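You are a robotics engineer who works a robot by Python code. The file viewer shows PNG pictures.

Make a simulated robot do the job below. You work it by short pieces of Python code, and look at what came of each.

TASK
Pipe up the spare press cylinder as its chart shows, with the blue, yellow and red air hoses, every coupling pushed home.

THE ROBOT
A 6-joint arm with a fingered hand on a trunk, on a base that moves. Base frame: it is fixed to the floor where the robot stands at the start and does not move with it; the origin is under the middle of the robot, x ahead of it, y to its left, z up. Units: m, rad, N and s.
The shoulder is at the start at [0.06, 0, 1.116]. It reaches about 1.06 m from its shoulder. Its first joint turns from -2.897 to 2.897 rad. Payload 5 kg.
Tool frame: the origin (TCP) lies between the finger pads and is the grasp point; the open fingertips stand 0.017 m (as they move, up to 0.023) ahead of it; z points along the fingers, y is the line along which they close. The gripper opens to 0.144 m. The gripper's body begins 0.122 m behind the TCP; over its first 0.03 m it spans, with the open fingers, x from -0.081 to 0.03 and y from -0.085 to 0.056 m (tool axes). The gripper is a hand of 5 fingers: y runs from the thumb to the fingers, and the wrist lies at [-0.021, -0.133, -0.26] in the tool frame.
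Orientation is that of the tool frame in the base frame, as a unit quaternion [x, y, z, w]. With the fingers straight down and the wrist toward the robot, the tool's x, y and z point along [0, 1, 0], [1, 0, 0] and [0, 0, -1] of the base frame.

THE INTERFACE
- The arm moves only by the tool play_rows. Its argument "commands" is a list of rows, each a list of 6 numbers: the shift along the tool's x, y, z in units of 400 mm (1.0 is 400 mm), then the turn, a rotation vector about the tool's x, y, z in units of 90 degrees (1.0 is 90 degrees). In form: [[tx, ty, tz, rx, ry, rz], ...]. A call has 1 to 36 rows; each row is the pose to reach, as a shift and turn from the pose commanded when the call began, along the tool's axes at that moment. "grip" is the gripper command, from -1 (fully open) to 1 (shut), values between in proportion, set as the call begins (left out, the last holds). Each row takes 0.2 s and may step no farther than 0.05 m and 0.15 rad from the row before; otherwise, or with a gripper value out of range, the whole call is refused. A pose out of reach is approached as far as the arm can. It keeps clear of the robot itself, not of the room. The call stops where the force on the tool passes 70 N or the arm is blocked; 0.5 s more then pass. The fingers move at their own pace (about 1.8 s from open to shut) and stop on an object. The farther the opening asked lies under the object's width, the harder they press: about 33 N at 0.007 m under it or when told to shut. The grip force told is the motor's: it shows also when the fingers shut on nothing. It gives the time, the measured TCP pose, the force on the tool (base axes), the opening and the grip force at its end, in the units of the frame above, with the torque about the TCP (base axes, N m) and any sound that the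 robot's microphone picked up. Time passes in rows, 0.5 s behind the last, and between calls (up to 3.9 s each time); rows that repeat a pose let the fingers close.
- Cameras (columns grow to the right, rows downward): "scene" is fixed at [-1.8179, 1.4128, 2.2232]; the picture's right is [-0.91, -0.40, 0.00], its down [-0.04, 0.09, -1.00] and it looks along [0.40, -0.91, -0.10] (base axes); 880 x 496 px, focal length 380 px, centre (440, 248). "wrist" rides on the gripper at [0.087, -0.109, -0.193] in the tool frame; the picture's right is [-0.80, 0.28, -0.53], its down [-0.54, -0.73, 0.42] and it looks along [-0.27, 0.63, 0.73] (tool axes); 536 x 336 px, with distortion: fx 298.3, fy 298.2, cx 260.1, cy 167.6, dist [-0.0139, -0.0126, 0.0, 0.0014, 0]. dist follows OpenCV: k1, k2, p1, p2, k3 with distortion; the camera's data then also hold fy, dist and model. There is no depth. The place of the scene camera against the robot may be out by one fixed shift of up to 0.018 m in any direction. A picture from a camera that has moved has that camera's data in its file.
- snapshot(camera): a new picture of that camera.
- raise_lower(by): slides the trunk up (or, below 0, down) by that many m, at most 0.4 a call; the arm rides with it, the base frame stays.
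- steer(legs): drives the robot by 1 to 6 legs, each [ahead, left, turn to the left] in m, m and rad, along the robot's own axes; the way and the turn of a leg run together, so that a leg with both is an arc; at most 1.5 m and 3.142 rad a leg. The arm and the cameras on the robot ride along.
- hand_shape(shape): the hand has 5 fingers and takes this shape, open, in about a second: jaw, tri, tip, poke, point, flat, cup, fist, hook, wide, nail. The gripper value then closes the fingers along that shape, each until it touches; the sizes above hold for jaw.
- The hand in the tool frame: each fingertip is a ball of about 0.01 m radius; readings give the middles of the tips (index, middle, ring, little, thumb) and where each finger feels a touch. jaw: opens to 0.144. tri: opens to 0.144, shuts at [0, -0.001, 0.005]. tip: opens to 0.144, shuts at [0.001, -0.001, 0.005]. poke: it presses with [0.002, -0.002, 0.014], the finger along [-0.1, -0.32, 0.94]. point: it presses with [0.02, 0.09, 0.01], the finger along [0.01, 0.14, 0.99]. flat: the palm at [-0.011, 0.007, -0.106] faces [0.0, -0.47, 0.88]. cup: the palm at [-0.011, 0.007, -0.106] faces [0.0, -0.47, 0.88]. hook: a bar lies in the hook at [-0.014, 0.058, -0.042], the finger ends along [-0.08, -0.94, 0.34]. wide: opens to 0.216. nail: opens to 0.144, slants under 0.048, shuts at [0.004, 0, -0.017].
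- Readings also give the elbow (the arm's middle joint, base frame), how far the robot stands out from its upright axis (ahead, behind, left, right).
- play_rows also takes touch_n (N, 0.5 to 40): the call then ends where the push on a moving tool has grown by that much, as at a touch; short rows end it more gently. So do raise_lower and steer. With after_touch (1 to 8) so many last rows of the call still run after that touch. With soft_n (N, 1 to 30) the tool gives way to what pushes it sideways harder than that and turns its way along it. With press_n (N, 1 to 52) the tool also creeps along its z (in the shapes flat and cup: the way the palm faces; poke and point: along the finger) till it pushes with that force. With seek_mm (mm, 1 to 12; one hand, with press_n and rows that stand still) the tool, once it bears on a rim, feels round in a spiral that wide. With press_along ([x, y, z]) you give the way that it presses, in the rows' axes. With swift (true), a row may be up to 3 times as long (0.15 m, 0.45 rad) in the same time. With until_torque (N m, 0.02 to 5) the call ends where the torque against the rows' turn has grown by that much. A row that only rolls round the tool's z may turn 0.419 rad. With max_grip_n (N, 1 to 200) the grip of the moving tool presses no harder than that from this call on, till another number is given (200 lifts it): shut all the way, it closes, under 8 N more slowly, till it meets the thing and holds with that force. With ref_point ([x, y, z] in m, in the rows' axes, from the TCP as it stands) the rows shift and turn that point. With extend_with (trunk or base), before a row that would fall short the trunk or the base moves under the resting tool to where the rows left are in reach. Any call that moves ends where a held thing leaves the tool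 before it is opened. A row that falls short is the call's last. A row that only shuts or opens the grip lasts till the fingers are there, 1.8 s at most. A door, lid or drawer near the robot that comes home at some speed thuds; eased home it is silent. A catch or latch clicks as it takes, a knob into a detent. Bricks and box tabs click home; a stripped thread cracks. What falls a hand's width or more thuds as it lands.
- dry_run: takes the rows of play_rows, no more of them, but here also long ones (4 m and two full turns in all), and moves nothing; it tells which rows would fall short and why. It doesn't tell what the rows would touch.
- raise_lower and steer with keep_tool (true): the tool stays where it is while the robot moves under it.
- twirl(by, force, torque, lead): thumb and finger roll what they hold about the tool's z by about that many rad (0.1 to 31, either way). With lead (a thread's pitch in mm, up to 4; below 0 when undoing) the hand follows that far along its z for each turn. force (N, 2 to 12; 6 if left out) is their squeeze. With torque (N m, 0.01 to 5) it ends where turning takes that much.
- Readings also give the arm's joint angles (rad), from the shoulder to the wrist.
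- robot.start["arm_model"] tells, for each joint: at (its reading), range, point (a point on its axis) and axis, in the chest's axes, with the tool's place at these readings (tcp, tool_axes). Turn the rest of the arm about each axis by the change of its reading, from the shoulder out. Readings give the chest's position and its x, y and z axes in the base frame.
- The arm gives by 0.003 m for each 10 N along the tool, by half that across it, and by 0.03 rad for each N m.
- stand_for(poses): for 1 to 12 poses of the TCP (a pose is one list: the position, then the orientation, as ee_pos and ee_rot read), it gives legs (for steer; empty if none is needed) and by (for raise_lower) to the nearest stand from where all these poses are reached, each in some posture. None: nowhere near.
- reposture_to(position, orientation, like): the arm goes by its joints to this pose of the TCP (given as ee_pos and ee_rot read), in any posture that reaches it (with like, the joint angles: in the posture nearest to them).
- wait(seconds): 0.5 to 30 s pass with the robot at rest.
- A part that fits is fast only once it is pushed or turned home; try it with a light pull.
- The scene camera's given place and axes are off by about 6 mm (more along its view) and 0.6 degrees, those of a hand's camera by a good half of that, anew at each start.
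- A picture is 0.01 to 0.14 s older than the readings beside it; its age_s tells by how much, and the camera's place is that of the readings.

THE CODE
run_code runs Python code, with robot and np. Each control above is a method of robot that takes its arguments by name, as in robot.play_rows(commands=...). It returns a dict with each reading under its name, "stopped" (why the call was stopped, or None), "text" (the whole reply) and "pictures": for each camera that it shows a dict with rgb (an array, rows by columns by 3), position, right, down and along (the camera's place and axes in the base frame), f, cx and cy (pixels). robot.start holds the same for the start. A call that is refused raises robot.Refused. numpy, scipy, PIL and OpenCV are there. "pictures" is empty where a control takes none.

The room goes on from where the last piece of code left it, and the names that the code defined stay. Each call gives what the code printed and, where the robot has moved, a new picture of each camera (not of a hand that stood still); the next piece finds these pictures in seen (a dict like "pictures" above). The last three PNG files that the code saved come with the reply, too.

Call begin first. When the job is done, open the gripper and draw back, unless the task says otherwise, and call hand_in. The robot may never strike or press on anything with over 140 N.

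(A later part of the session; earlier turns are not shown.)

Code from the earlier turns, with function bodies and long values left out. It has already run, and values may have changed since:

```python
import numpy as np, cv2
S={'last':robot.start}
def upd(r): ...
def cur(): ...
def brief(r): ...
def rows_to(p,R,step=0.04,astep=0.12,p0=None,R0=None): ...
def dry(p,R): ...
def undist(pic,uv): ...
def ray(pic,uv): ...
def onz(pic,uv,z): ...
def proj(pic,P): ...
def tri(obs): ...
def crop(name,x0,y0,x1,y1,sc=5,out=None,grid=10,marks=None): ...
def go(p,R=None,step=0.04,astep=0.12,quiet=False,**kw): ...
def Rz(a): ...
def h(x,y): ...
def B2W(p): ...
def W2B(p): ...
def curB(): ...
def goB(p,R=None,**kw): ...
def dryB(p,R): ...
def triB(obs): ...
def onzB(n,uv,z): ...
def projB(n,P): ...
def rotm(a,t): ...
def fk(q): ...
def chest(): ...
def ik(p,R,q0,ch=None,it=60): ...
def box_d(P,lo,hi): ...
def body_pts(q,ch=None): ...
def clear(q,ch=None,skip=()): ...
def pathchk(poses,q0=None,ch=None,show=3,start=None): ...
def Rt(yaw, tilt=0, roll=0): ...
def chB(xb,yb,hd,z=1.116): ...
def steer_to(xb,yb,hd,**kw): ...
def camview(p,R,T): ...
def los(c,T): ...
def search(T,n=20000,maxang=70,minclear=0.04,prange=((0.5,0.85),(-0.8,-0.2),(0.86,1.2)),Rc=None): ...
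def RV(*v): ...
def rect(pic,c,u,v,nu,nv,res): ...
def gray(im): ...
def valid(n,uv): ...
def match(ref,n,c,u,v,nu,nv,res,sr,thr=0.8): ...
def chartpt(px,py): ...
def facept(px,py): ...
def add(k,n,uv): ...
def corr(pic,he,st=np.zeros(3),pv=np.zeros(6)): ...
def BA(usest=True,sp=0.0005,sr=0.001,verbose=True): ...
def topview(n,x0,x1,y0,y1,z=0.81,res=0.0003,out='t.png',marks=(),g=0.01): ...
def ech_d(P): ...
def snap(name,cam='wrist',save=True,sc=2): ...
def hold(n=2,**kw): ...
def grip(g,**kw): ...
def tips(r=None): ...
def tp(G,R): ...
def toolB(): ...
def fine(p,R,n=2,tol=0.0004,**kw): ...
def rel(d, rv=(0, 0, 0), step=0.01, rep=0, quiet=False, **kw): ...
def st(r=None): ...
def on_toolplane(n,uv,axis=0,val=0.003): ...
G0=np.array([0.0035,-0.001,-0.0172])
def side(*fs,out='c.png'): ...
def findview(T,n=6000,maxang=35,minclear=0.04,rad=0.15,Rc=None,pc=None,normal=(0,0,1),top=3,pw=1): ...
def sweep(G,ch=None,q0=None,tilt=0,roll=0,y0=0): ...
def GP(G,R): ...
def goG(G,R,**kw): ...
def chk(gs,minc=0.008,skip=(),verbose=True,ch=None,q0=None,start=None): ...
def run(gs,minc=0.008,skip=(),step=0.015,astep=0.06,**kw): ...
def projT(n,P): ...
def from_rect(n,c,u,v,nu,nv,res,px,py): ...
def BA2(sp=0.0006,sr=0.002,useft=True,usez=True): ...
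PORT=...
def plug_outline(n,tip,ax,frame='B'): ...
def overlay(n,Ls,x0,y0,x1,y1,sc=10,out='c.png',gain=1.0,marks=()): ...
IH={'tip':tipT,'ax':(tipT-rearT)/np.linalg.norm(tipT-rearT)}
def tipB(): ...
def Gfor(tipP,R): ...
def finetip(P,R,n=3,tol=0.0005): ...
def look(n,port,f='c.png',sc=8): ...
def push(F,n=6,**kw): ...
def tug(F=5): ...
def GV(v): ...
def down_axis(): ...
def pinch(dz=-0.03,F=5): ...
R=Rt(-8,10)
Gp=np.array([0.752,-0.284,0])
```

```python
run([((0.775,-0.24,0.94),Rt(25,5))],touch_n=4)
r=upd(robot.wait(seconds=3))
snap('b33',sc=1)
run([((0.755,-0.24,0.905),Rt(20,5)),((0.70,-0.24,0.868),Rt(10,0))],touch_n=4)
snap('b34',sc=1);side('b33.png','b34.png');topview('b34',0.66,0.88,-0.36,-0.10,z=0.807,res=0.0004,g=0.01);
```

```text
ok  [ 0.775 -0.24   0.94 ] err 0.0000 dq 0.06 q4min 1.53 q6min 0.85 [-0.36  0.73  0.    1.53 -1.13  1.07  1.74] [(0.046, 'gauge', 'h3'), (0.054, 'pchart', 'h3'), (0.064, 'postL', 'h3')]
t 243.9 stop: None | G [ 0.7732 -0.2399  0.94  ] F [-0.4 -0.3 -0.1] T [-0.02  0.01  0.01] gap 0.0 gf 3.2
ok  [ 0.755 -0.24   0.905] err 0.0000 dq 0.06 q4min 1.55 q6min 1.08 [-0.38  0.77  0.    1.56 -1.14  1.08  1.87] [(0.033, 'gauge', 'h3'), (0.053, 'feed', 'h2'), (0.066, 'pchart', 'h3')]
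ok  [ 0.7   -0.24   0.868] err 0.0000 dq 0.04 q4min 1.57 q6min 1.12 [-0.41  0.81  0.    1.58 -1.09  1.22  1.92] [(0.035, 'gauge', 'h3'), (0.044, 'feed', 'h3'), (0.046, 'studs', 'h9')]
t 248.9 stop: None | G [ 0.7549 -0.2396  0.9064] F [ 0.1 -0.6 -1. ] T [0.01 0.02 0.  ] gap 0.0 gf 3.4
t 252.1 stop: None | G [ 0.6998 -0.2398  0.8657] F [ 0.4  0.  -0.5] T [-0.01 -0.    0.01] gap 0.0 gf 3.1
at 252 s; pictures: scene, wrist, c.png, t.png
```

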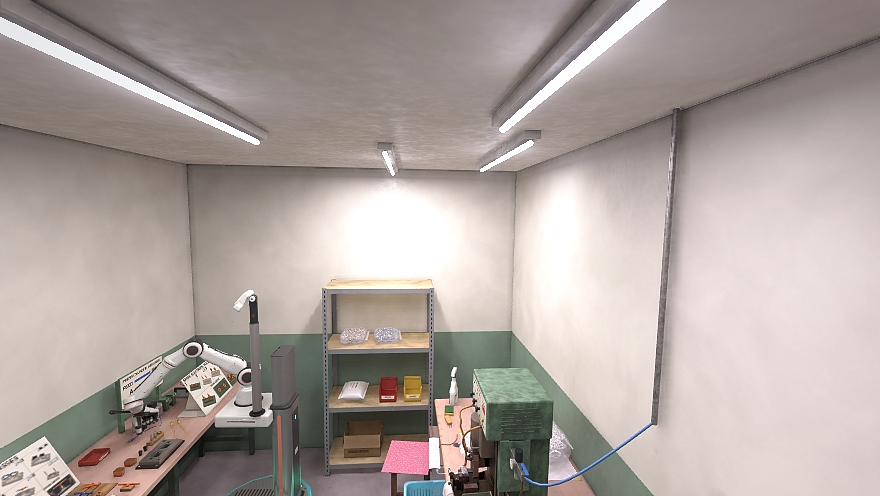

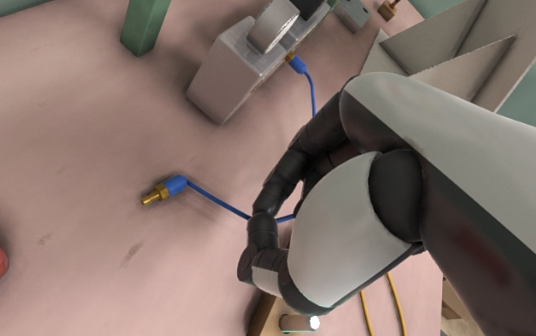

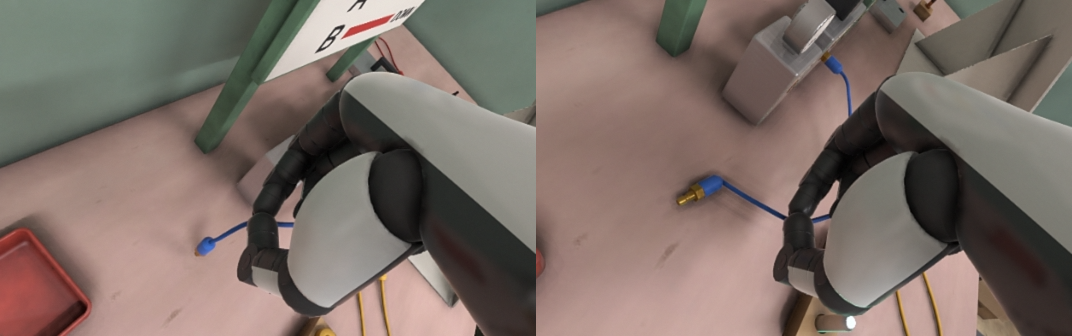

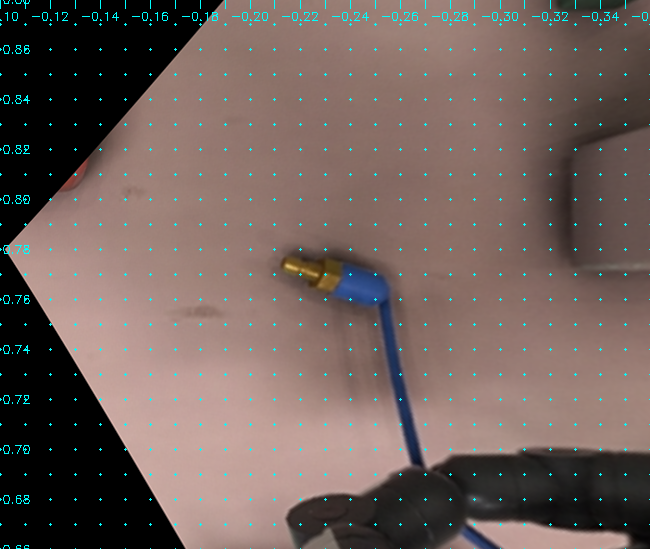

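```python
run([((0.685,-0.205,0.868),Rt(10,0))],touch_n=4)
snap('b35',sc=1);topview('b35',0.66,0.88,-0.36,-0.10,z=0.807,res=0.0004,g=0.01);
```

```text
ok  [ 0.685 -0.205  0.868] err 0.0000 dq 0.03 q4min 1.58 q6min 1.24 [-0.48  0.81  0.    1.58 -1.07  1.26  1.95] [(0.034, 'studs', 'h1'), (0.049, 'wood', 'h1'), (0.056, 'bench', 'h1')]
t 254.2 stop: None | G [ 0.6847 -0.205   0.8679] F [0.5 0.2 0.3] T [-0.02  0.07 -0.02] gap 0.0 gf 3.1
at 254 s; pictures: scene, wrist, b35.png, t.png
```

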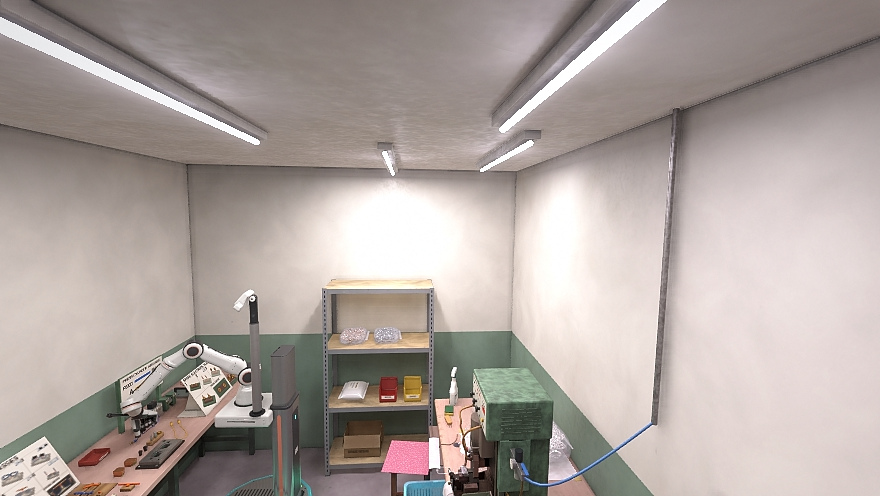

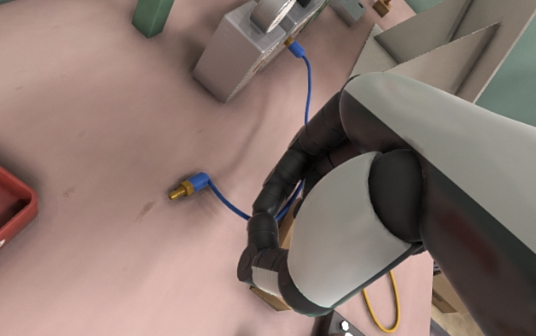

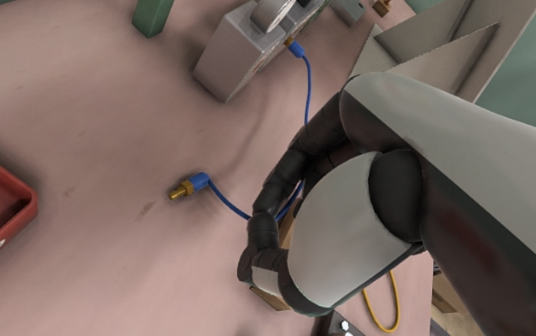

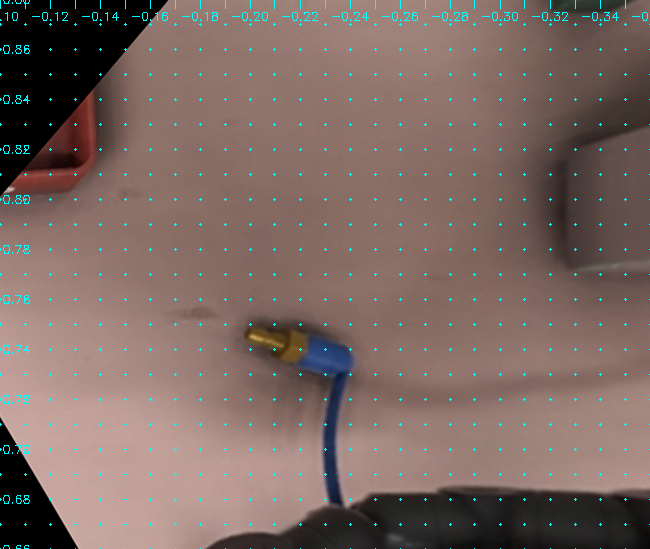

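```python
run([((0.682,-0.245,0.868),Rt(35,0)),((0.695,-0.28,0.862),Rt(50,0))],touch_n=4)
r=grip(0.68,max_grip_n=200)
run([((0.70,-0.29,0.91),Rt(50,8))])
snap('b36');topview('b36',0.66,0.82,-0.34,-0.16,z=0.807,res=0.00025,g=0.01);
```

```text
ok  [ 0.682 -0.245  0.868] err 0.0000 dq 0.05 q4min 1.62 q6min 0.85 [-0.39  0.67  0.    1.87 -1.28  0.85  1.95] [(0.02, 'studs', 'h5'), (0.043, 'wood', 'h1'), (0.047, 'bush', 'h1')]
ok  [ 0.695 -0.28   0.862] err 0.0000 dq 0.05 q4min 1.89 q6min 0.60 [-0.28  0.63  0.    1.95 -1.49  0.6   1.97] [(0.017, 'studs', 'h6'), (0.024, 'feed', 'h3'), (0.031, 'gauge', 'h3')]
t 256.4 stop: None | G [ 0.6831 -0.2462  0.8704] F [-0.5  1.  -0.3] T [-0.   -0.04 -0.03] gap 0.0 gf 3.9
t 258.4 stop: None | G [ 0.6943 -0.2794  0.8612] F [-0.3  0.1  0.2] T [-0.04 -0.    0.01] gap 0.0 gf 2.9
ok  [ 0.7  -0.29  0.91] err 0.0000 dq 0.05 q4min 1.99 q6min 0.47 [-0.21  0.5   0.    2.05 -1.55  0.47  2.11] [(0.023, 'gauge', 'h3'), (0.028, 'feed', 'h3'), (0.031, 'studs', 'h6')]
t 260.9 stop: None | G [ 0.7019 -0.2901  0.9087] F [-0.1  0.6 -0.1] T [-0.    0.01  0.03] gap 0.0237 gf 0.0
at 261 s; pictures: scene, wrist, b36.png, t.png
```

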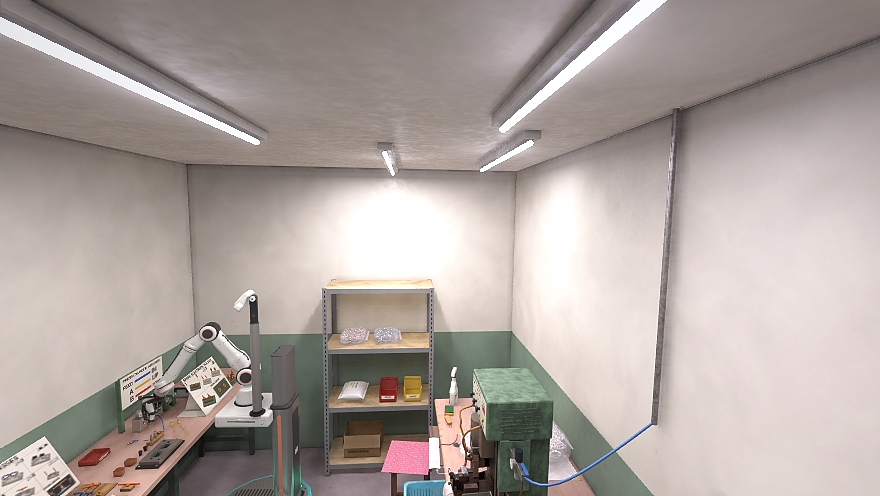

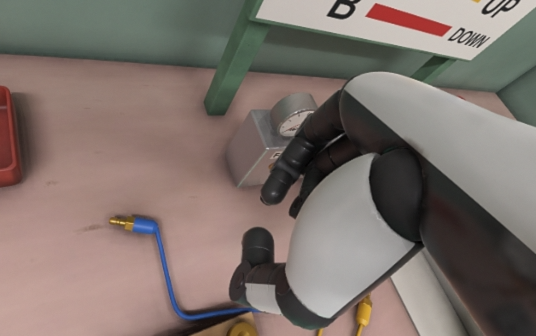

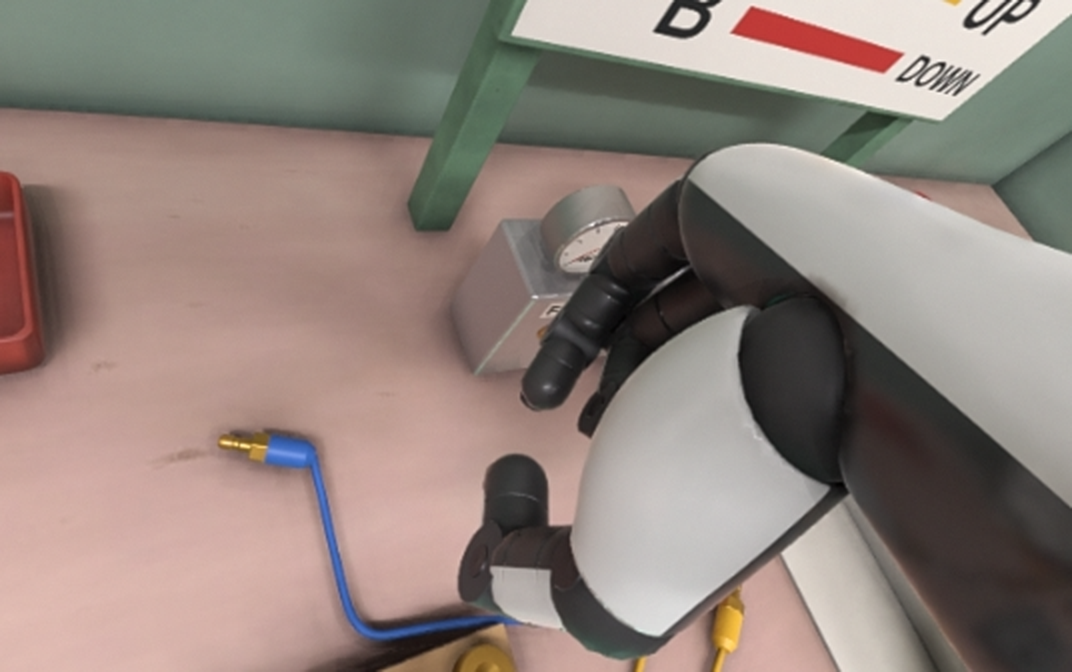

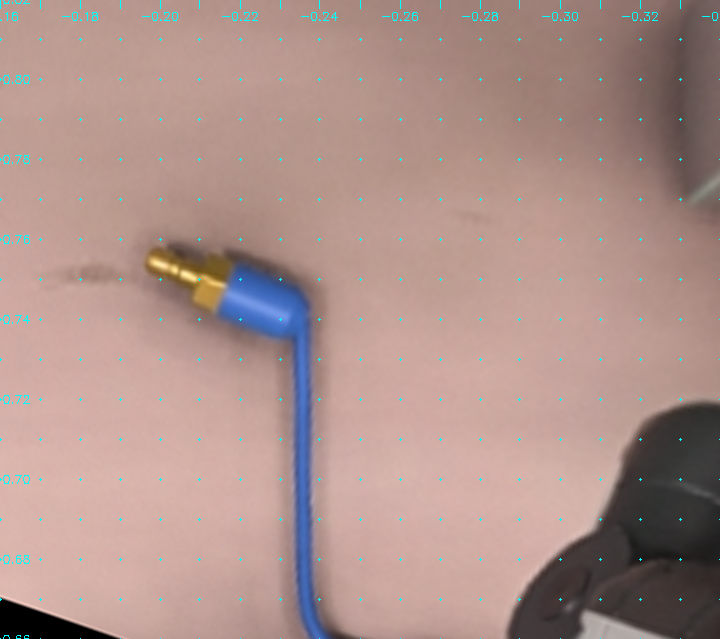

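```python
def plugpose(tip,rear,s=0.011):
    tip=np.array(tip);rear=np.array(rear);d=(tip-rear)/np.linalg.norm(tip-rear);mid=(tip+rear)/2
    return np.r_[mid+d*(s-0.0213),0],np.degrees(np.arctan2(d[1],d[0]))
Gp,yaw=plugpose((0.7552,-0.1968),(0.7398,-0.2367));print(Gp,yaw)
R=Rt(yaw,13)
chk([(Gp+[-0.01,0,0.88],Rt(55,13)),(Gp+[0,0,0.835],R),(Gp+[0,0,0.811],R)],skip=('bench',))
```

```text
[ 0.7438 -0.2264  0.    ] 68.8951614150704
ok  [ 0.734 -0.226  0.88 ] err 0.0000 dq 0.06 q4min 1.95 q6min 0.39 [-0.27  0.62  0.    1.95 -1.76  0.39  2.39] [(0.023, 'gauge', 'h3'), (0.042, 'feed', 'h2'), (0.053, 'studs', 'h6')]
ok  [ 0.744 -0.226  0.835] err 0.0000 dq 0.22 q4min 1.91 q6min 0.26 [-0.2   0.73  0.    1.91 -2.48  0.26  2.91] [(0.034, 'studs', 'h7'), (0.035, 'feed', 'h10'), (0.044, 'gauge', 'h10')]
BAD [ 0.744 -0.226  0.811] err 0.0014 dq 0.06 q4min 1.89 q6min 0.27 [-0.2   0.79  0.    1.89 -2.58  0.29  3.  ] [(0.019, 'studs', 'h7'), (0.035, 'feed', 'h10'), (0.039, 'wood', 'h7')]
at 261 s; pictures: none, as the robot has not moved
```

```python
c,C=chest()
for dz in (-0.06,-0.12,-0.2):
    ch=(c+[0,0,dz],C);q,e=ik(*cur(),S['last']['joint angles'],ch);print('dz',dz,q.round(2),e)
    chk([(Gp+[-0.01,0,0.88],Rt(55,13)),(Gp+[0,0,0.835],R),(Gp+[0,0,0.811],R),((0.72,-0.28,0.87),Rt(30,13)),((0.72,-0.363,0.856),Rt(0,13)),((0.756,-0.363,0.856),Rt(0,13))],skip=('bench',),ch=ch,q0=q)
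```

```text
dz -0.06 [-0.21  0.38  0.    2.04 -1.27  0.51  1.78] 1.8509433188796607e-07
ok  [ 0.734 -0.226  0.88 ] err 0.0000 dq 0.06 q4min 1.96 q6min 0.40 [-0.27  0.5   0.    1.96 -1.44  0.4   2.04] [(0.023, 'gauge', 'h3'), (0.042, 'feed', 'h2'), (0.053, 'studs', 'h6')]
ok  [ 0.744 -0.226  0.835] err 0.0000 dq 0.22 q4min 1.94 q6min 0.18 [-0.2   0.6   0.    1.94 -2.02  0.18  2.48] [(0.034, 'studs', 'h7'), (0.035, 'feed', 'h10'), (0.044, 'gauge', 'h10')]
ok  [ 0.744 -0.226  0.811] err 0.0000 dq 0.12 q4min 1.93 q6min 0.20 [-0.2   0.65  0.    1.93 -2.24  0.21  2.7 ] [(0.02, 'studs', 'h7'), (0.035, 'feed', 'h10'), (0.039, 'wood', 'h7')]
ok  [ 0.72 -0.28  0.87] err 0.0000 dq 0.15 q4min 1.93 q6min 0.24 [-0.29  0.53  0.    1.93 -1.35  0.72  2.17] [(0.01, 'feed', 'h3'), (0.016, 'gauge', 'h3'), (0.02, 'studs', 'h7')]
ok  [ 0.72  -0.363  0.856] err 0.0000 dq 0.03 q4min 1.76 q6min 0.75 [-0.22  0.66  0.    1.76 -1.21  1.04  2.22] [(0.018, 'feed', 'h3'), (0.02, 'gauge', 'h3'), (0.033, 'pIN', 'h3')]
BAD [ 0.756 -0.363  0.856] err 0.0000 dq 0.07 q4min 1.62 q6min 1.06 [-0.21  0.73  0.    1.62 -1.19  1.08  2.14] [(0.003, 'valve', 'h3'), (0.004, 'feed', 'h1'), (0.015, 'gauge', 'h2')]
dz -0.12 [-0.21  0.27  0.    2.01 -1.07  0.59  1.51] 4.489617214514429e-07
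ok  [ 0.734 -0.226  0.88 ] err 0.0000 dq 0.04 q4min 1.95 q6min 0.46 [-0.27  0.38  0.    1.95 -1.15  0.46  1.7 ] [(0.023, 'gauge', 'h3'), (0.042, 'feed', 'h2'), (0.053, 'studs', 'h6')]
ok  [ 0.744 -0.226  0.835] err 0.0000 dq 0.07 q4min 1.95 q6min 0.18 [-0.2   0.47  0.    1.95 -1.26  0.18  1.72] [(0.034, 'studs', 'h7'), (0.035, 'feed', 'h10'), (0.044, 'gauge', 'h10')]
ok  [ 0.744 -0.226  0.811] err 0.0000 dq 0.16 q4min 1.95 q6min 0.17 [-0.2   0.52  0.    1.95 -1.57  0.17  2.03] [(0.02, 'studs', 'h7'), (0.035, 'feed', 'h10'), (0.039, 'wood', 'h7')]
ok  [ 0.72 -0.28  0.87] err 0.0000 dq 0.05 q4min 1.93 q6min 0.21 [-0.29  0.42  0.    1.93 -1.23  0.78  1.96] [(0.01, 'feed', 'h3'), (0.016, 'gauge', 'h3'), (0.02, 'studs', 'h7')]
ok  [ 0.72  -0.363  0.856] err 0.0000 dq 0.04 q4min 1.76 q6min 0.82 [-0.22  0.55  0.    1.76 -1.17  1.13  2.08] [(0.018, 'feed', 'h3'), (0.02, 'gauge', 'h3'), (0.033, 'pIN', 'h3')]
BAD [ 0.756 -0.363  0.856] err 0.0000 dq 0.07 q4min 1.62 q6min 1.14 [-0.21  0.63  0.    1.62 -1.16  1.16  2.01] [(0.003, 'valve', 'h3'), (0.004, 'feed', 'h1'), (0.015, 'gauge', 'h2')]
dz -0.2 [-0.21  0.15  0.    1.93 -0.9   0.75  1.21] 1.4802381486818184e-07
ok  [ 0.734 -0.226  0.88 ] err 0.0000 dq 0.03 q4min 1.89 q6min 0.59 [-0.27  0.26  0.    1.89 -0.9   0.59  1.35] [(0.023, 'gauge', 'h3'), (0.042, 'feed', 'h2'), (0.053, 'studs', 'h6')]
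ok  [ 0.744 -0.226  0.835] err 0.0000 dq 0.11 q4min 1.90 q6min 0.31 [-0.2   0.33  0.    1.92 -0.66  0.31  1.04] [(0.034, 'studs', 'h7'), (0.035, 'feed', 'h10'), (0.044, 'gauge', 'h10')]
ok  [ 0.744 -0.226  0.811] err 0.0000 dq 0.08 q4min 1.92 q6min 0.26 [-0.2   0.37  0.    1.93 -0.77  0.26  1.18] [(0.02, 'studs', 'h7'), (0.035, 'feed', 'h10'), (0.039, 'wood', 'h7')]
ok  [ 0.72 -0.28  0.87] err 0.0000 dq 0.11 q4min 1.88 q6min 0.30 [-0.29  0.29  0.    1.88 -1.1   0.9   1.72] [(0.01, 'feed', 'h3'), (0.016, 'gauge', 'h3'), (0.02, 'studs', 'h7')]
ok  [ 0.72  -0.363  0.856] err 0.0000 dq 0.04 q4min 1.71 q6min 0.94 [-0.22  0.43  0.    1.71 -1.14  1.26  1.9 ] [(0.018, 'feed', 'h3'), (0.02, 'gauge', 'h3'), (0.033, 'pIN', 'h3')]
BAD [ 0.756 -0.363  0.856] err 0.0000 dq 0.07 q4min 1.58 q6min 1.28 [-0.21  0.52  0.    1.58 -1.14  1.29  1.84] [(0.003, 'valve', 'h3'), (0.004, 'feed', 'h1'), (0.015, 'gauge', 'h2')]
at 261 s; pictures: none, as the robot has not moved
```

```python
snap('s8','scene',save=False);crop('s8',180,370,300,470,8,out='b.png')
for z in (0.80,0.85,0.9): print(z,onzB('s8',(217,420),z),onzB('s8',(226,401),z))
print(projB('s8',[(0.385,-0.3,0.8),(0.385,0,0.8),(0.04,-0.328,0.85)]))
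```

```text
0.8 [ 0.3996 -0.491   0.8   ] [ 0.4642 -0.7598  0.8   ]
0.85 [ 0.3528 -0.3998  0.85  ] [ 0.4152 -0.6592  0.85  ]
0.9 [ 0.3061 -0.3085  0.9   ] [ 0.3662 -0.5585  0.9   ]
[[204.3058 436.2567]
 [175.4574 467.763 ]
 [261.6734 423.9803]]
at 261 s; pictures: b.png
```

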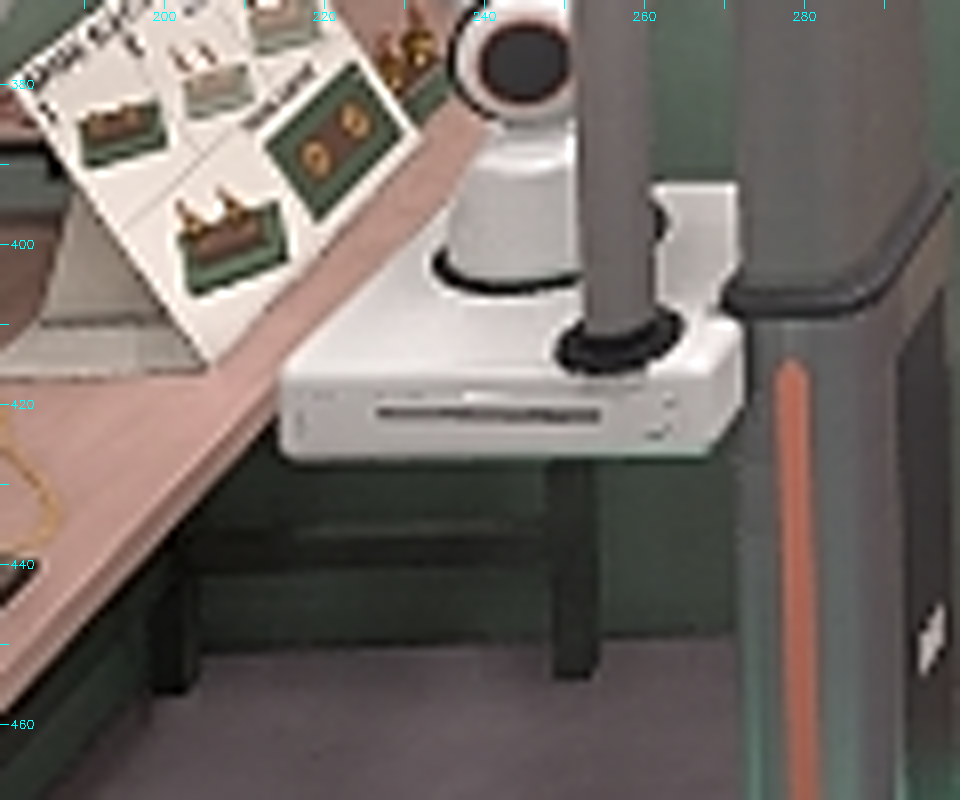

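```python
run([((0.71,-0.25,0.93),Rt(50,13))],step=0.02)
r=upd(robot.raise_lower(by=-0.19,keep_tool=True));st(r);print(r['chest position'],r['joint angles'])
run([(Gp+[-0.01,0,0.88],Rt(55,13)),(Gp+[0,0,0.835],R)],step=0.015)
fine(tp(Gp+[0,0,0.832],R),R,n=2)
snap('b37',save=False);topview('b37',0.71,0.78,-0.26,-0.18,z=0.807,res=0.00012,marks=[Gp]);
```

```text
ok  [ 0.71 -0.25  0.93] err 0.0000 dq 0.04 q4min 2.04 q6min 0.45 [-0.26  0.47  0.    2.04 -1.55  0.45  2.2 ] [(0.027, 'gauge', 'h3'), (0.051, 'feed', 'h2'), (0.067, 'studs', 'h5')]
t 262.0 stop: None | G [ 0.7075 -0.2486  0.9319] F [0.1 0.8 0.2] T [-0.01 -0.   -0.01] gap 0.0237 gf 0.0
t 265.3 stop: None | G [ 0.7086 -0.2495  0.932 ] F [-0.2 -1.2  0.2] T [ 0.02 -0.03 -0.03] gap 0.0237 gf 0.2
[0.1911, -0.2693, 0.9828] [-0.265, 0.14, 0.0, 1.937, -0.892, 0.705, 1.318]
ok  [ 0.734 -0.226  0.88 ] err 0.0000 dq 0.04 q4min 1.90 q6min 0.57 [-0.27  0.27  0.    1.9  -0.92  0.57  1.39] [(0.05, 'gauge', 'h3'), (0.053, 'studs', 'h6'), (0.062, 'feed', 'h9')]
ok  [ 0.744 -0.226  0.835] err 0.0000 dq 0.11 q4min 1.91 q6min 0.29 [-0.19  0.35  0.    1.92 -0.7   0.29  1.09] [(0.024, 'bench', 'h1'), (0.034, 'studs', 'h7'), (0.035, 'feed', 'h10')]
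t 266.7 stop: None | G [ 0.7338 -0.2258  0.8794] F [0.3 0.6 1.2] T [ 0.03 -0.01  0.03] gap 0.0237 gf 0.0
t 268.2 stop: None | G [ 0.7419 -0.2254  0.8354] F [0.3 0.3 0.2] T [-0.04 -0.01 -0.04] gap 0.0237 gf 0.1
fine err mm [-0.6 -0.3  1.2] deg [-0.06  0.1  -0.19]
at 269 s; pictures: scene, wrist, t.png
```

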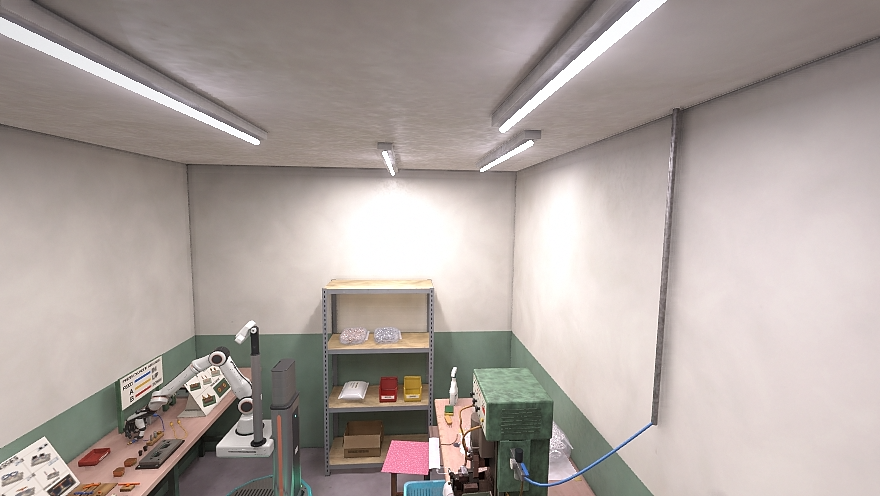

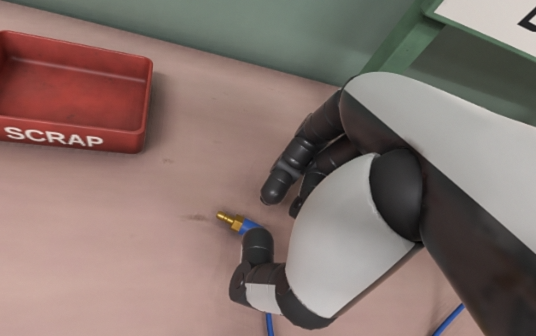

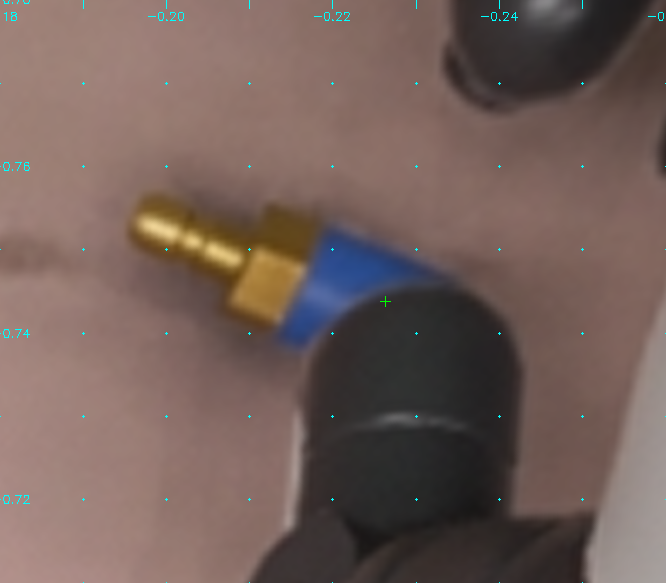

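```python
def lift_tight(name,d=(0,0,0.016)):
    r=rel(d,step=0.004,rep=1);assert not r['stopped']
    r=hold(4,grip=1.0,max_grip_n=15);r=hold(5,grip=1.0,max_grip_n=30);st(r);tips()
    snap(name,save=False);overlay(name,plug_outline(name,IH['tip'],IH['ax'],'T'),215,185,300,250,12,gain=1.4)
r=rel((-0.001,0.0005,0),quiet=True)
pinch();snap('b38',save=False);lift_tight('b39')
```

```text
t 272.1 stop: stopped in row 10: the force on the tool changed by as much as was asked; the commanded pose now lies on the row's line, as far along as the tool got | G [ 0.7442 -0.2263  0.8109] F [ 0.1 -1.   0.4] T [0.01 0.02 0.02] gap 0.0241 gf 0.1
    touch : [[-0.0025, 0.0153, -0.0073], None, None, None, [-0.0028, -0.0148, -0.0068]]
    stopped in row 10 : the force on the tool changed by as much as was asked; the commanded pose now lies on the row's line, as far along as the tool got
gap 0.0241 gf 0.1 index [ 0.0036  0.0215 -0.0158] thumb [ 0.0029 -0.023  -0.0182] mid [ 0.0032 -0.0008 -0.017 ] {'touch': [[-0.0025, 0.0153, -0.0073], None, None, None, [-0.0028, -0.0148, -0.0068]]}
t 275.1 stop: None | G [ 0.7441 -0.2261  0.8108] F [0.4 0.6 3.8] T [0.02 0.02 0.02] gap 0.0095 gf 4.9
    mean force : [0.03, 0.14, 1.86]
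    touch : [[0.0026, 0.0058, -0.0134], None, None, None, [0.001, -0.0075, -0.0133]]
gap 0.0095 gf 4.9 index [ 0.0055  0.0125 -0.0158] thumb [ 0.0036 -0.016  -0.0196] mid [ 0.0046 -0.0017 -0.0177] {'touch': [[0.0026, 0.0058, -0.0134], None, None, None, [0.001, -0.0075, -0.0133]]}
t 276.6 stop: None | G [ 0.7427 -0.2258  0.8241] F [-0.3 -0.4 -0.6] T [ 0.    0.02 -0.02] gap 0.0086 gf 2.9
    touch : [[0.0035, 0.0062, -0.0144], None, None, None, [0.0015, -0.0067, -0.0142]]
t 278.6 stop: None | G [ 0.7426 -0.2262  0.8241] F [ 0.1  0.3 -0.7] T [ 0.03  0.05 -0.01] gap 0.0062 gf 14.1
    mean force : [-0.06, 0.0, -0.03]
    touch : [[0.0041, 0.0057, -0.0134], None, None, None, [0.0031, -0.0068, -0.0142]]
gap 0.0062 gf 14.1 index [ 0.0052  0.0123 -0.0167] thumb [ 0.0029 -0.0151 -0.0178] mid [ 0.004  -0.0014 -0.0173] {'touch': [[0.0041, 0.0057, -0.0134], None, None, None, [0.0031, -0.0068, -0.0142]]}
at 279 s; pictures: scene, wrist, c.png
```

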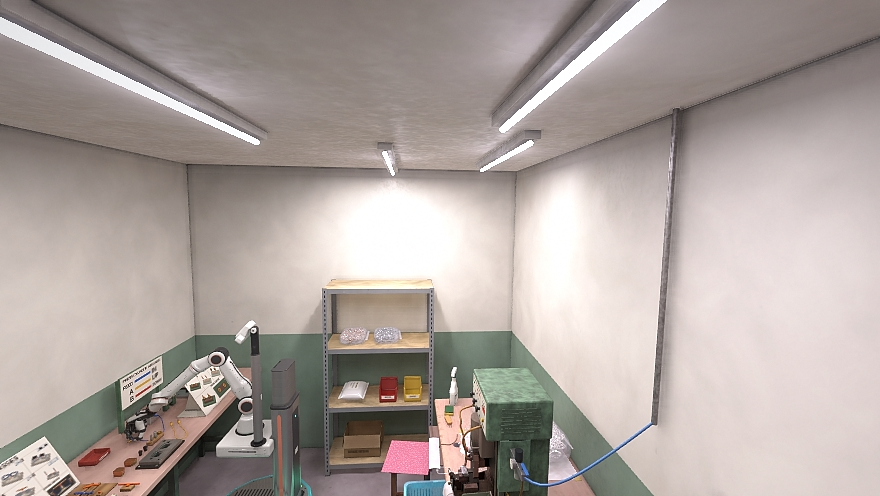

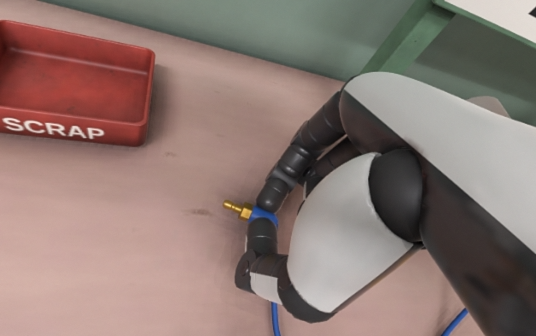

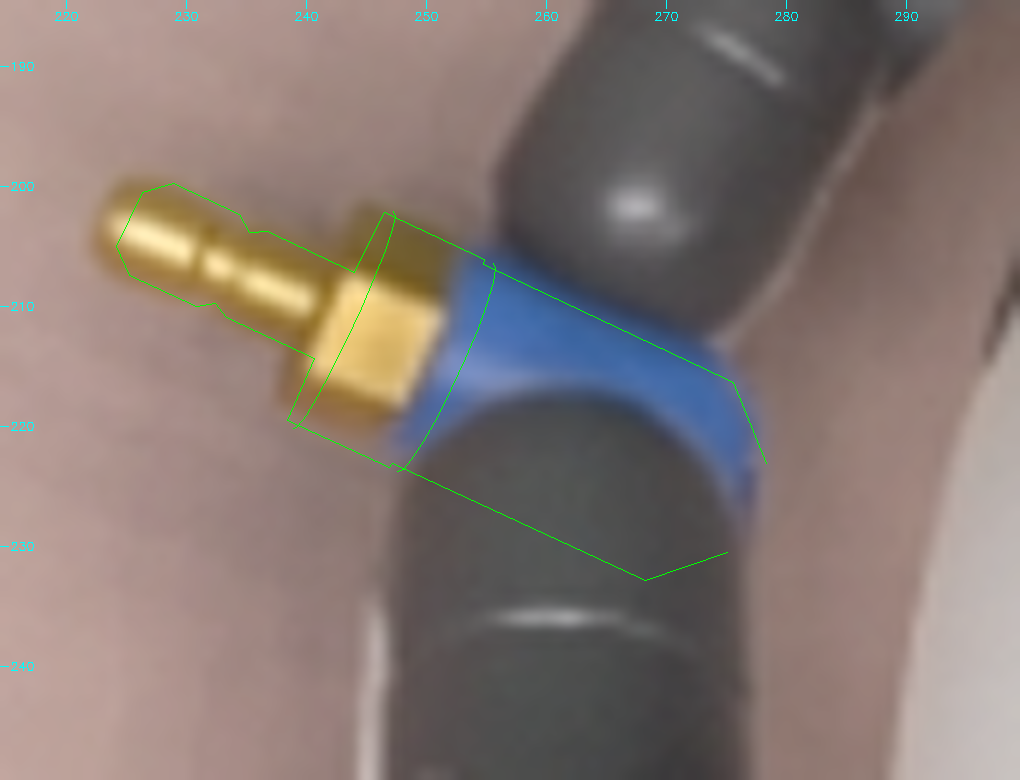

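```python
run([((0.745,-0.235,0.90),Rt(55,13)),((0.725,-0.33,0.925),Rt(10,13)),((0.72,-0.365,0.87),Rt(0,13))])
snap('b40',save=False);overlay('b40',plug_outline('b40',IH['tip'],IH['ax'],'T'),215,185,300,250,12,gain=1.4)
snap('s7','scene',save=False);crop('s7',110,390,200,460,8,out='b.png')
```

```text
ok  [ 0.745 -0.235  0.9  ] err 0.0000 dq 0.07 q4min 1.85 q6min 0.33 [-0.25  0.27  0.    1.85 -0.85  0.6   1.28] [(0.028, 'bench', 'h1'), (0.037, 'studs', 'h7'), (0.038, 'feed', 'h10')]
BAD [ 0.725 -0.33   0.925] err 0.0000 dq 0.06 q4min 1.70 q6min 0.64 [-0.25  0.33  0.    1.7  -1.12  1.25  1.72] [(0.004, 'gauge', 'h3'), (0.031, 'feed', 'h2'), (0.072, 'valve', 'h2')]
ok  [ 0.72  -0.365  0.87 ] err 0.0000 dq 0.05 q4min 1.71 q6min 1.25 [-0.21  0.43  0.    1.71 -1.14  1.26  1.89] [(0.035, 'gauge', 'h3'), (0.036, 'feed', 'h2'), (0.037, 'pIN', 'h2')]
Traceback (most recent call last):
  File "code73", line 1, in <module>
    run([((0.745,-0.235,0.90),Rt(55,13)),((0.725,-0.33,0.925),Rt(10,13)),((0.72,-0.365,0.87),Rt(0,13))])
    ~~~^^^^^^^^^^^^^^^^^^^^^^^^^^^^^^^^^^^^^^^^^^^^^^^^^^^^^^^^^^^^^^^^^^^^^^^^^^^^^^^^^^^^^^^^^^^^^^^^^
  File "code46", line 15, in run
    assert chk(gs,minc,skip),'path not clear'
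           ~~~^^^^^^^^^^^^^^
AssertionError: path not clear
at 279 s; pictures: none, as the robot has not moved
```

```python
run([((0.735,-0.235,0.90),Rt(45,13)),((0.715,-0.27,0.925),Rt(5,13)),((0.715,-0.35,0.91),Rt(0,13)),((0.72,-0.364,0.865),Rt(0,13))],minc=0.015)
snap('b40',save=False);overlay('b40',plug_outline('b40',IH['tip'],IH['ax'],'T'),215,185,300,250,12,gain=1.4)
snap('s7','scene',save=False);crop('s7',110,390,200,460,8,out='b.png')
```

```text
ok  [ 0.735 -0.235  0.9  ] err 0.0000 dq 0.07 q4min 1.85 q6min 0.32 [-0.3   0.27  0.    1.85 -0.99  0.76  1.49] [(0.023, 'bench', 'h1'), (0.032, 'studs', 'h7'), (0.04, 'feed', 'h10')]
ok  [ 0.715 -0.27   0.925] err 0.0000 dq 0.05 q4min 1.63 q6min 0.81 [-0.37  0.38  0.    1.63 -1.14  1.43  1.79] [(0.032, 'gauge', 'h3'), (0.054, 'feed', 'h2'), (0.073, 'studs', 'h6')]
ok  [ 0.715 -0.35   0.91 ] err 0.0000 dq 0.03 q4min 1.64 q6min 1.36 [-0.24  0.37  0.    1.68 -1.14  1.36  1.81] [(0.048, 'feed', 'h1'), (0.049, 'gauge', 'h3'), (0.062, 'valve', 'h2')]
ok  [ 0.72  -0.364  0.865] err 0.0000 dq 0.03 q4min 1.69 q6min 1.25 [-0.22  0.43  0.    1.71 -1.14  1.25  1.9 ] [(0.036, 'pIN', 'h2'), (0.039, 'feed', 'h2'), (0.04, 'valve', 'h3')]
t 280.5 stop: None | G [ 0.7364 -0.2349  0.9005] F [-0.3  0.1  0.5] T [0.02 0.01 0.01] gap 0.0049 gf 18.6
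    touch : [[0.0053, 0.0051, -0.0152], None, None, None, [0.0042, -0.007, -0.0139]]
t 283.3 stop: None | G [ 0.7133 -0.2699  0.9263] F [-0.7 -1.   0.3] T [-0.    0.04 -0.05] gap 0.0049 gf 16.8
    touch : [[0.0037, 0.0051, -0.0144], None, None, None, [0.0027, -0.0069, -0.0144]]
t 285.0 stop: None | G [ 0.7148 -0.3513  0.9098] F [-0.5 -0.5  0.1] T [ 0.04  0.01 -0.01] gap 0.0049 gf 16.3
    touch : [[0.0044, 0.0044, -0.0132], None, None, None, [0.0023, -0.0072, -0.014]]
t 286.2 stop: None | G [ 0.7219 -0.3635  0.864 ] F [-0.4 -0.3 -0.9] T [-0.02  0.02  0.01] gap 0.0049 gf 16.3
    touch : [[0.0041, 0.0048, -0.014], None, None, None, [0.0024, -0.0074, -0.0136]]
at 286 s; pictures: scene, wrist, c.png, b.png
```

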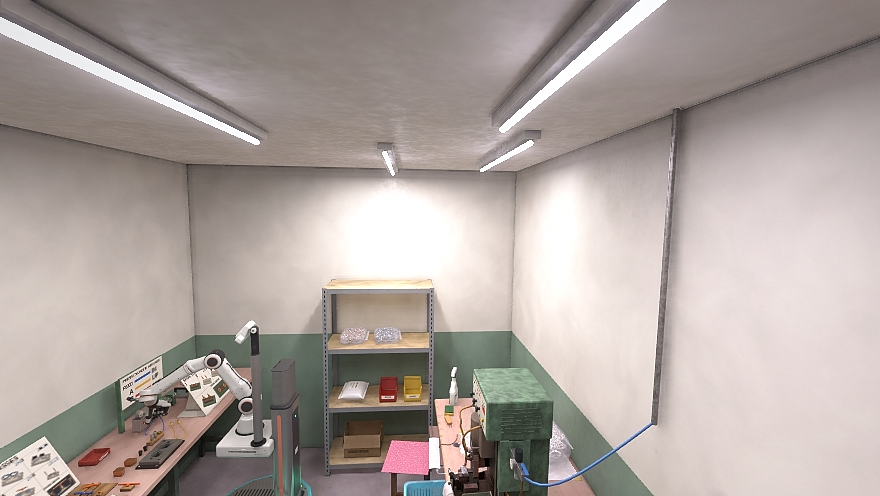

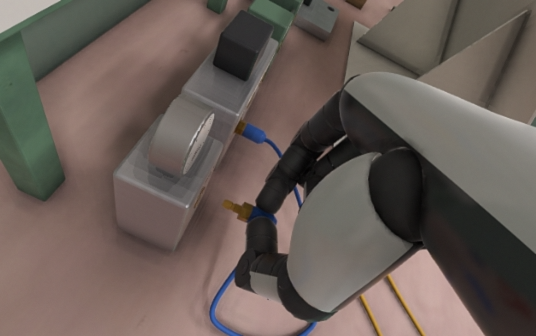

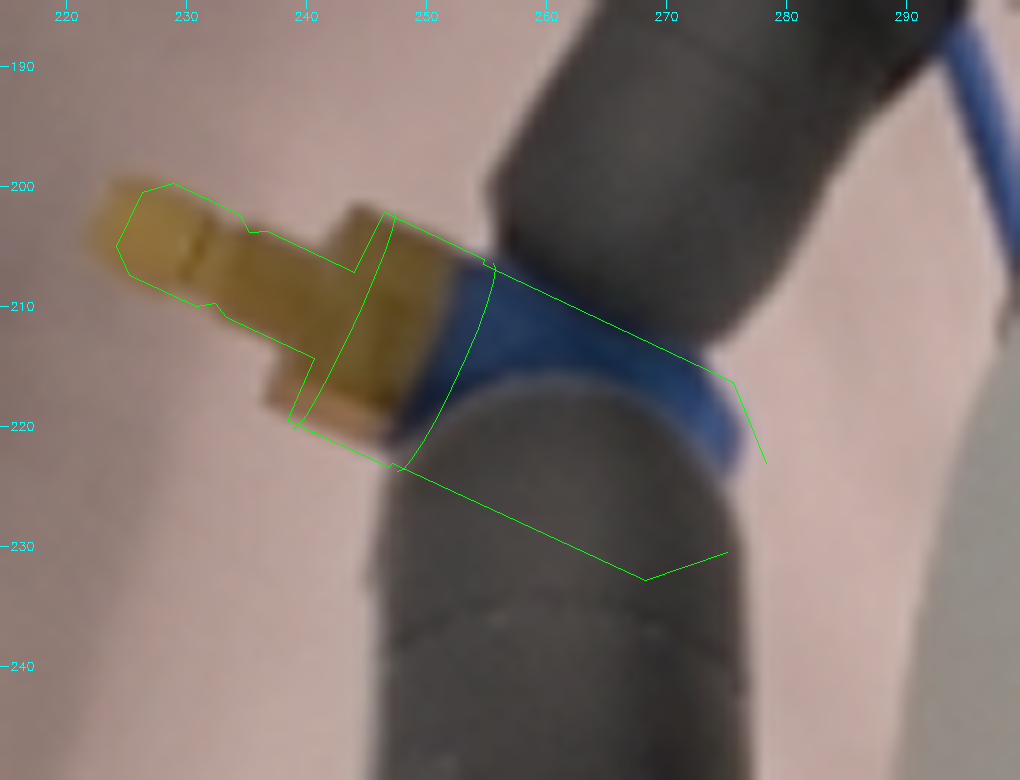

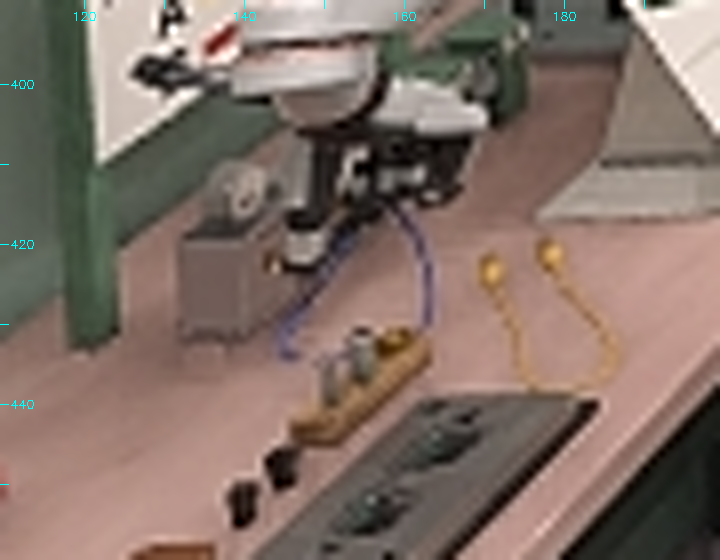

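```python
def inhand(n,uvt,uvr,y=-0.0012):
    t=on_toolplane(n,uvt,1,y);r_=on_toolplane(n,uvr,1,y);a=(t-r_)/np.linalg.norm(t-r_)
    IH['tip']=t;IH['ax']=a;pitch=np.degrees(np.arctan2(a[2],a[0]))
    print('tip',t,'len',np.linalg.norm(t-r_).round(4),'pitch',pitch.round(1),'z at pinch',(t[2]-(t[0]-0.0037)*a[2]/a[0]).round(4));return pitch
pitch=inhand('b40',(222.5,202.0),(274.6,225.6))
def approach(port,R,skip=()):
    P=PORT[port]
    run([(Gfor(P+[-0.016,0,0.002],R),R),(Gfor(P+[-0.007,0,0],R),R)],step=0.006,minc=0.004,skip=skip)
    finetip(P+[-0.006,0,0],R)
R=Rt(0,pitch)
approach('FEED',R);look('i1','FEED','a.png',7)
r=rel((0.016,0,0),step=0.0015,touch_n=2.5);look('i2','FEED','b.png',7);side('a.png','b.png')
```

```text
tip [ 0.0336 -0.0012 -0.0027] len 0.0427 pitch 14.8 z at pinch -0.0106
ok  [ 0.722 -0.363  0.858] err 0.0000 dq 0.04 q4min 1.72 q6min 1.21 [-0.22  0.43  0.    1.74 -1.15  1.21  1.97] [(0.033, 'pIN', 'h2'), (0.038, 'feed', 'h2'), (0.038, 'valve', 'h3')]
ok  [ 0.731 -0.363  0.856] err 0.0000 dq 0.02 q4min 1.71 q6min 1.21 [-0.22  0.46  0.    1.71 -1.15  1.22  1.96] [(0.029, 'feed', 'h2'), (0.029, 'valve', 'h3'), (0.031, 'pIN', 'h3')]
t 287.1 stop: None | G [ 0.7216 -0.3626  0.8581] F [ 0.1 -0.3 -0.2] T [-0.02 -0.04 -0.01] gap 0.0052 gf 14.0
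    touch : [[0.0049, 0.0052, -0.0136], None, None, None, [0.004, -0.0067, -0.0134]]
t 287.8 stop: None | G [ 0.7312 -0.3633  0.8581] F [0.2 0.7 0.3] T [0.   0.04 0.02] gap 0.0047 gf 13.3
    touch : [[0.0038, 0.0053, -0.0131], None, None, None, [0.0029, -0.0064, -0.0144]]
tip [ 0.7635 -0.363   0.8504] err mm [-1.1 -0.2  0.4] axis [ 1.    -0.003 -0.004]
tip-port mm [-7.1 -0.2  0.4]
t 292.1 stop: stopped in row 9: the force on the tool changed by as much as was asked; the commanded pose now lies on the row's line, as far along as the tool got | G [ 0.7404 -0.3631  0.8577] F [-0.8 -0.6  0. ] T [0.01 0.03 0.02] gap 0.0038 gf 21.4
    touch : [[0.0036, 0.0052, -0.0117], None, None, None, [0.0042, -0.0067, -0.0111]]
    stopped in row 9 : the force on the tool changed by as much as was asked; the commanded pose now lies on the row's line, as far along as the tool got
tip-port mm [ 2.1 -0.7 -0.5]
at 292 s; pictures: scene, wrist, c.png
```

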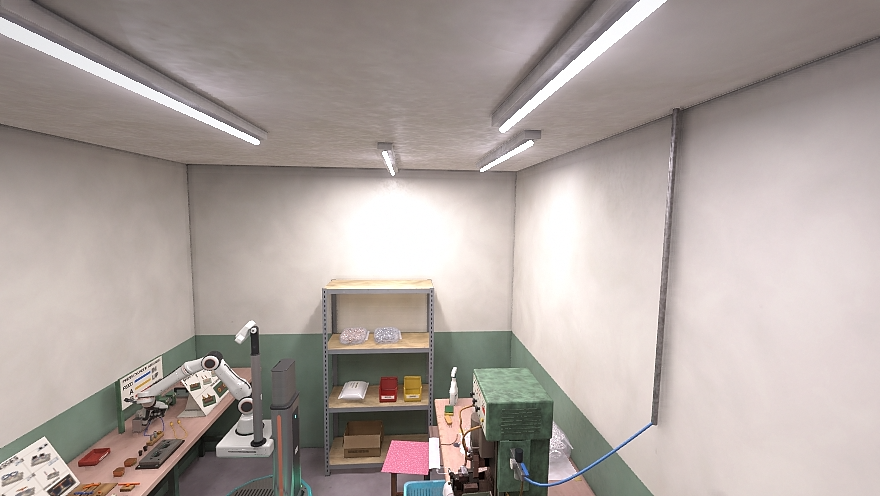

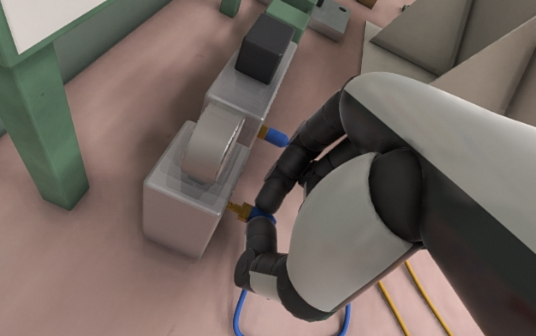

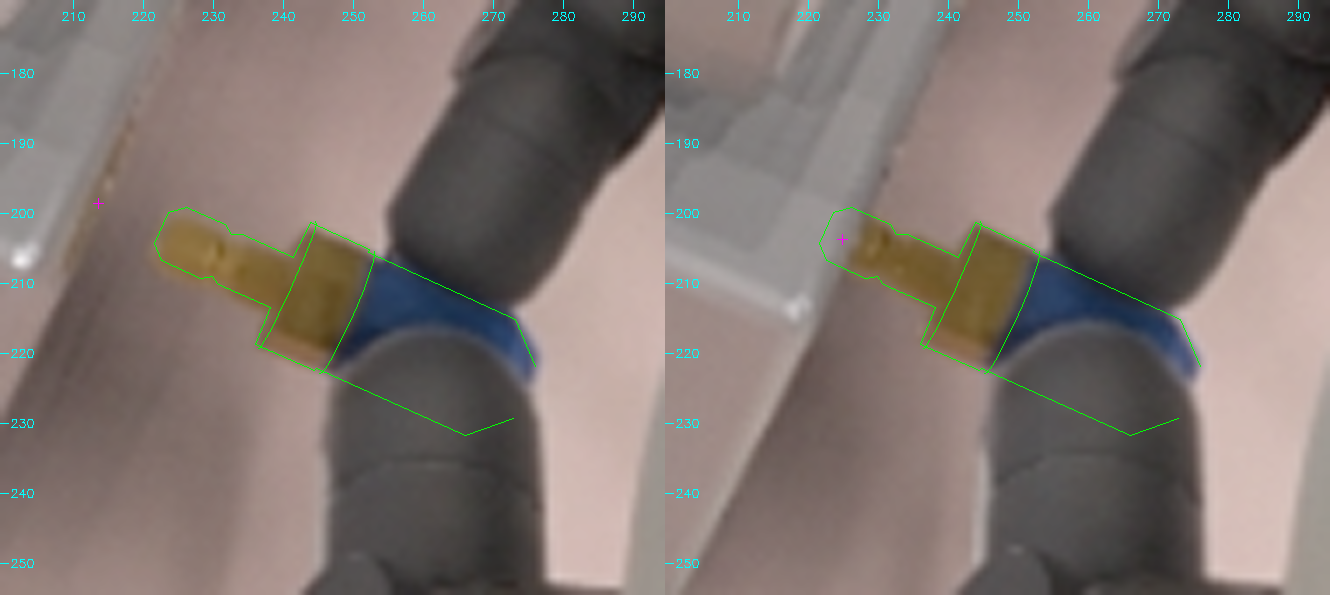

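```python
r=push(6,8);look('i3','FEED','c.png',8)
```

```text
t 293.9 stop: None | G [ 0.7439 -0.362   0.8553] F [-3.7 -0.4 -0.4] T [ 0.03 -0.07  0.  ] gap 0.0028 gf 30.0
    mean force : [-2.8, -2.0, 0.03]
    touch : [[0.0038, 0.0053, -0.011], None, None, None, [0.0034, -0.0072, -0.0102]]
tip-port mm [ 6.5 -0.6 -0.2]
at 294 s; pictures: scene, wrist, c.png
```

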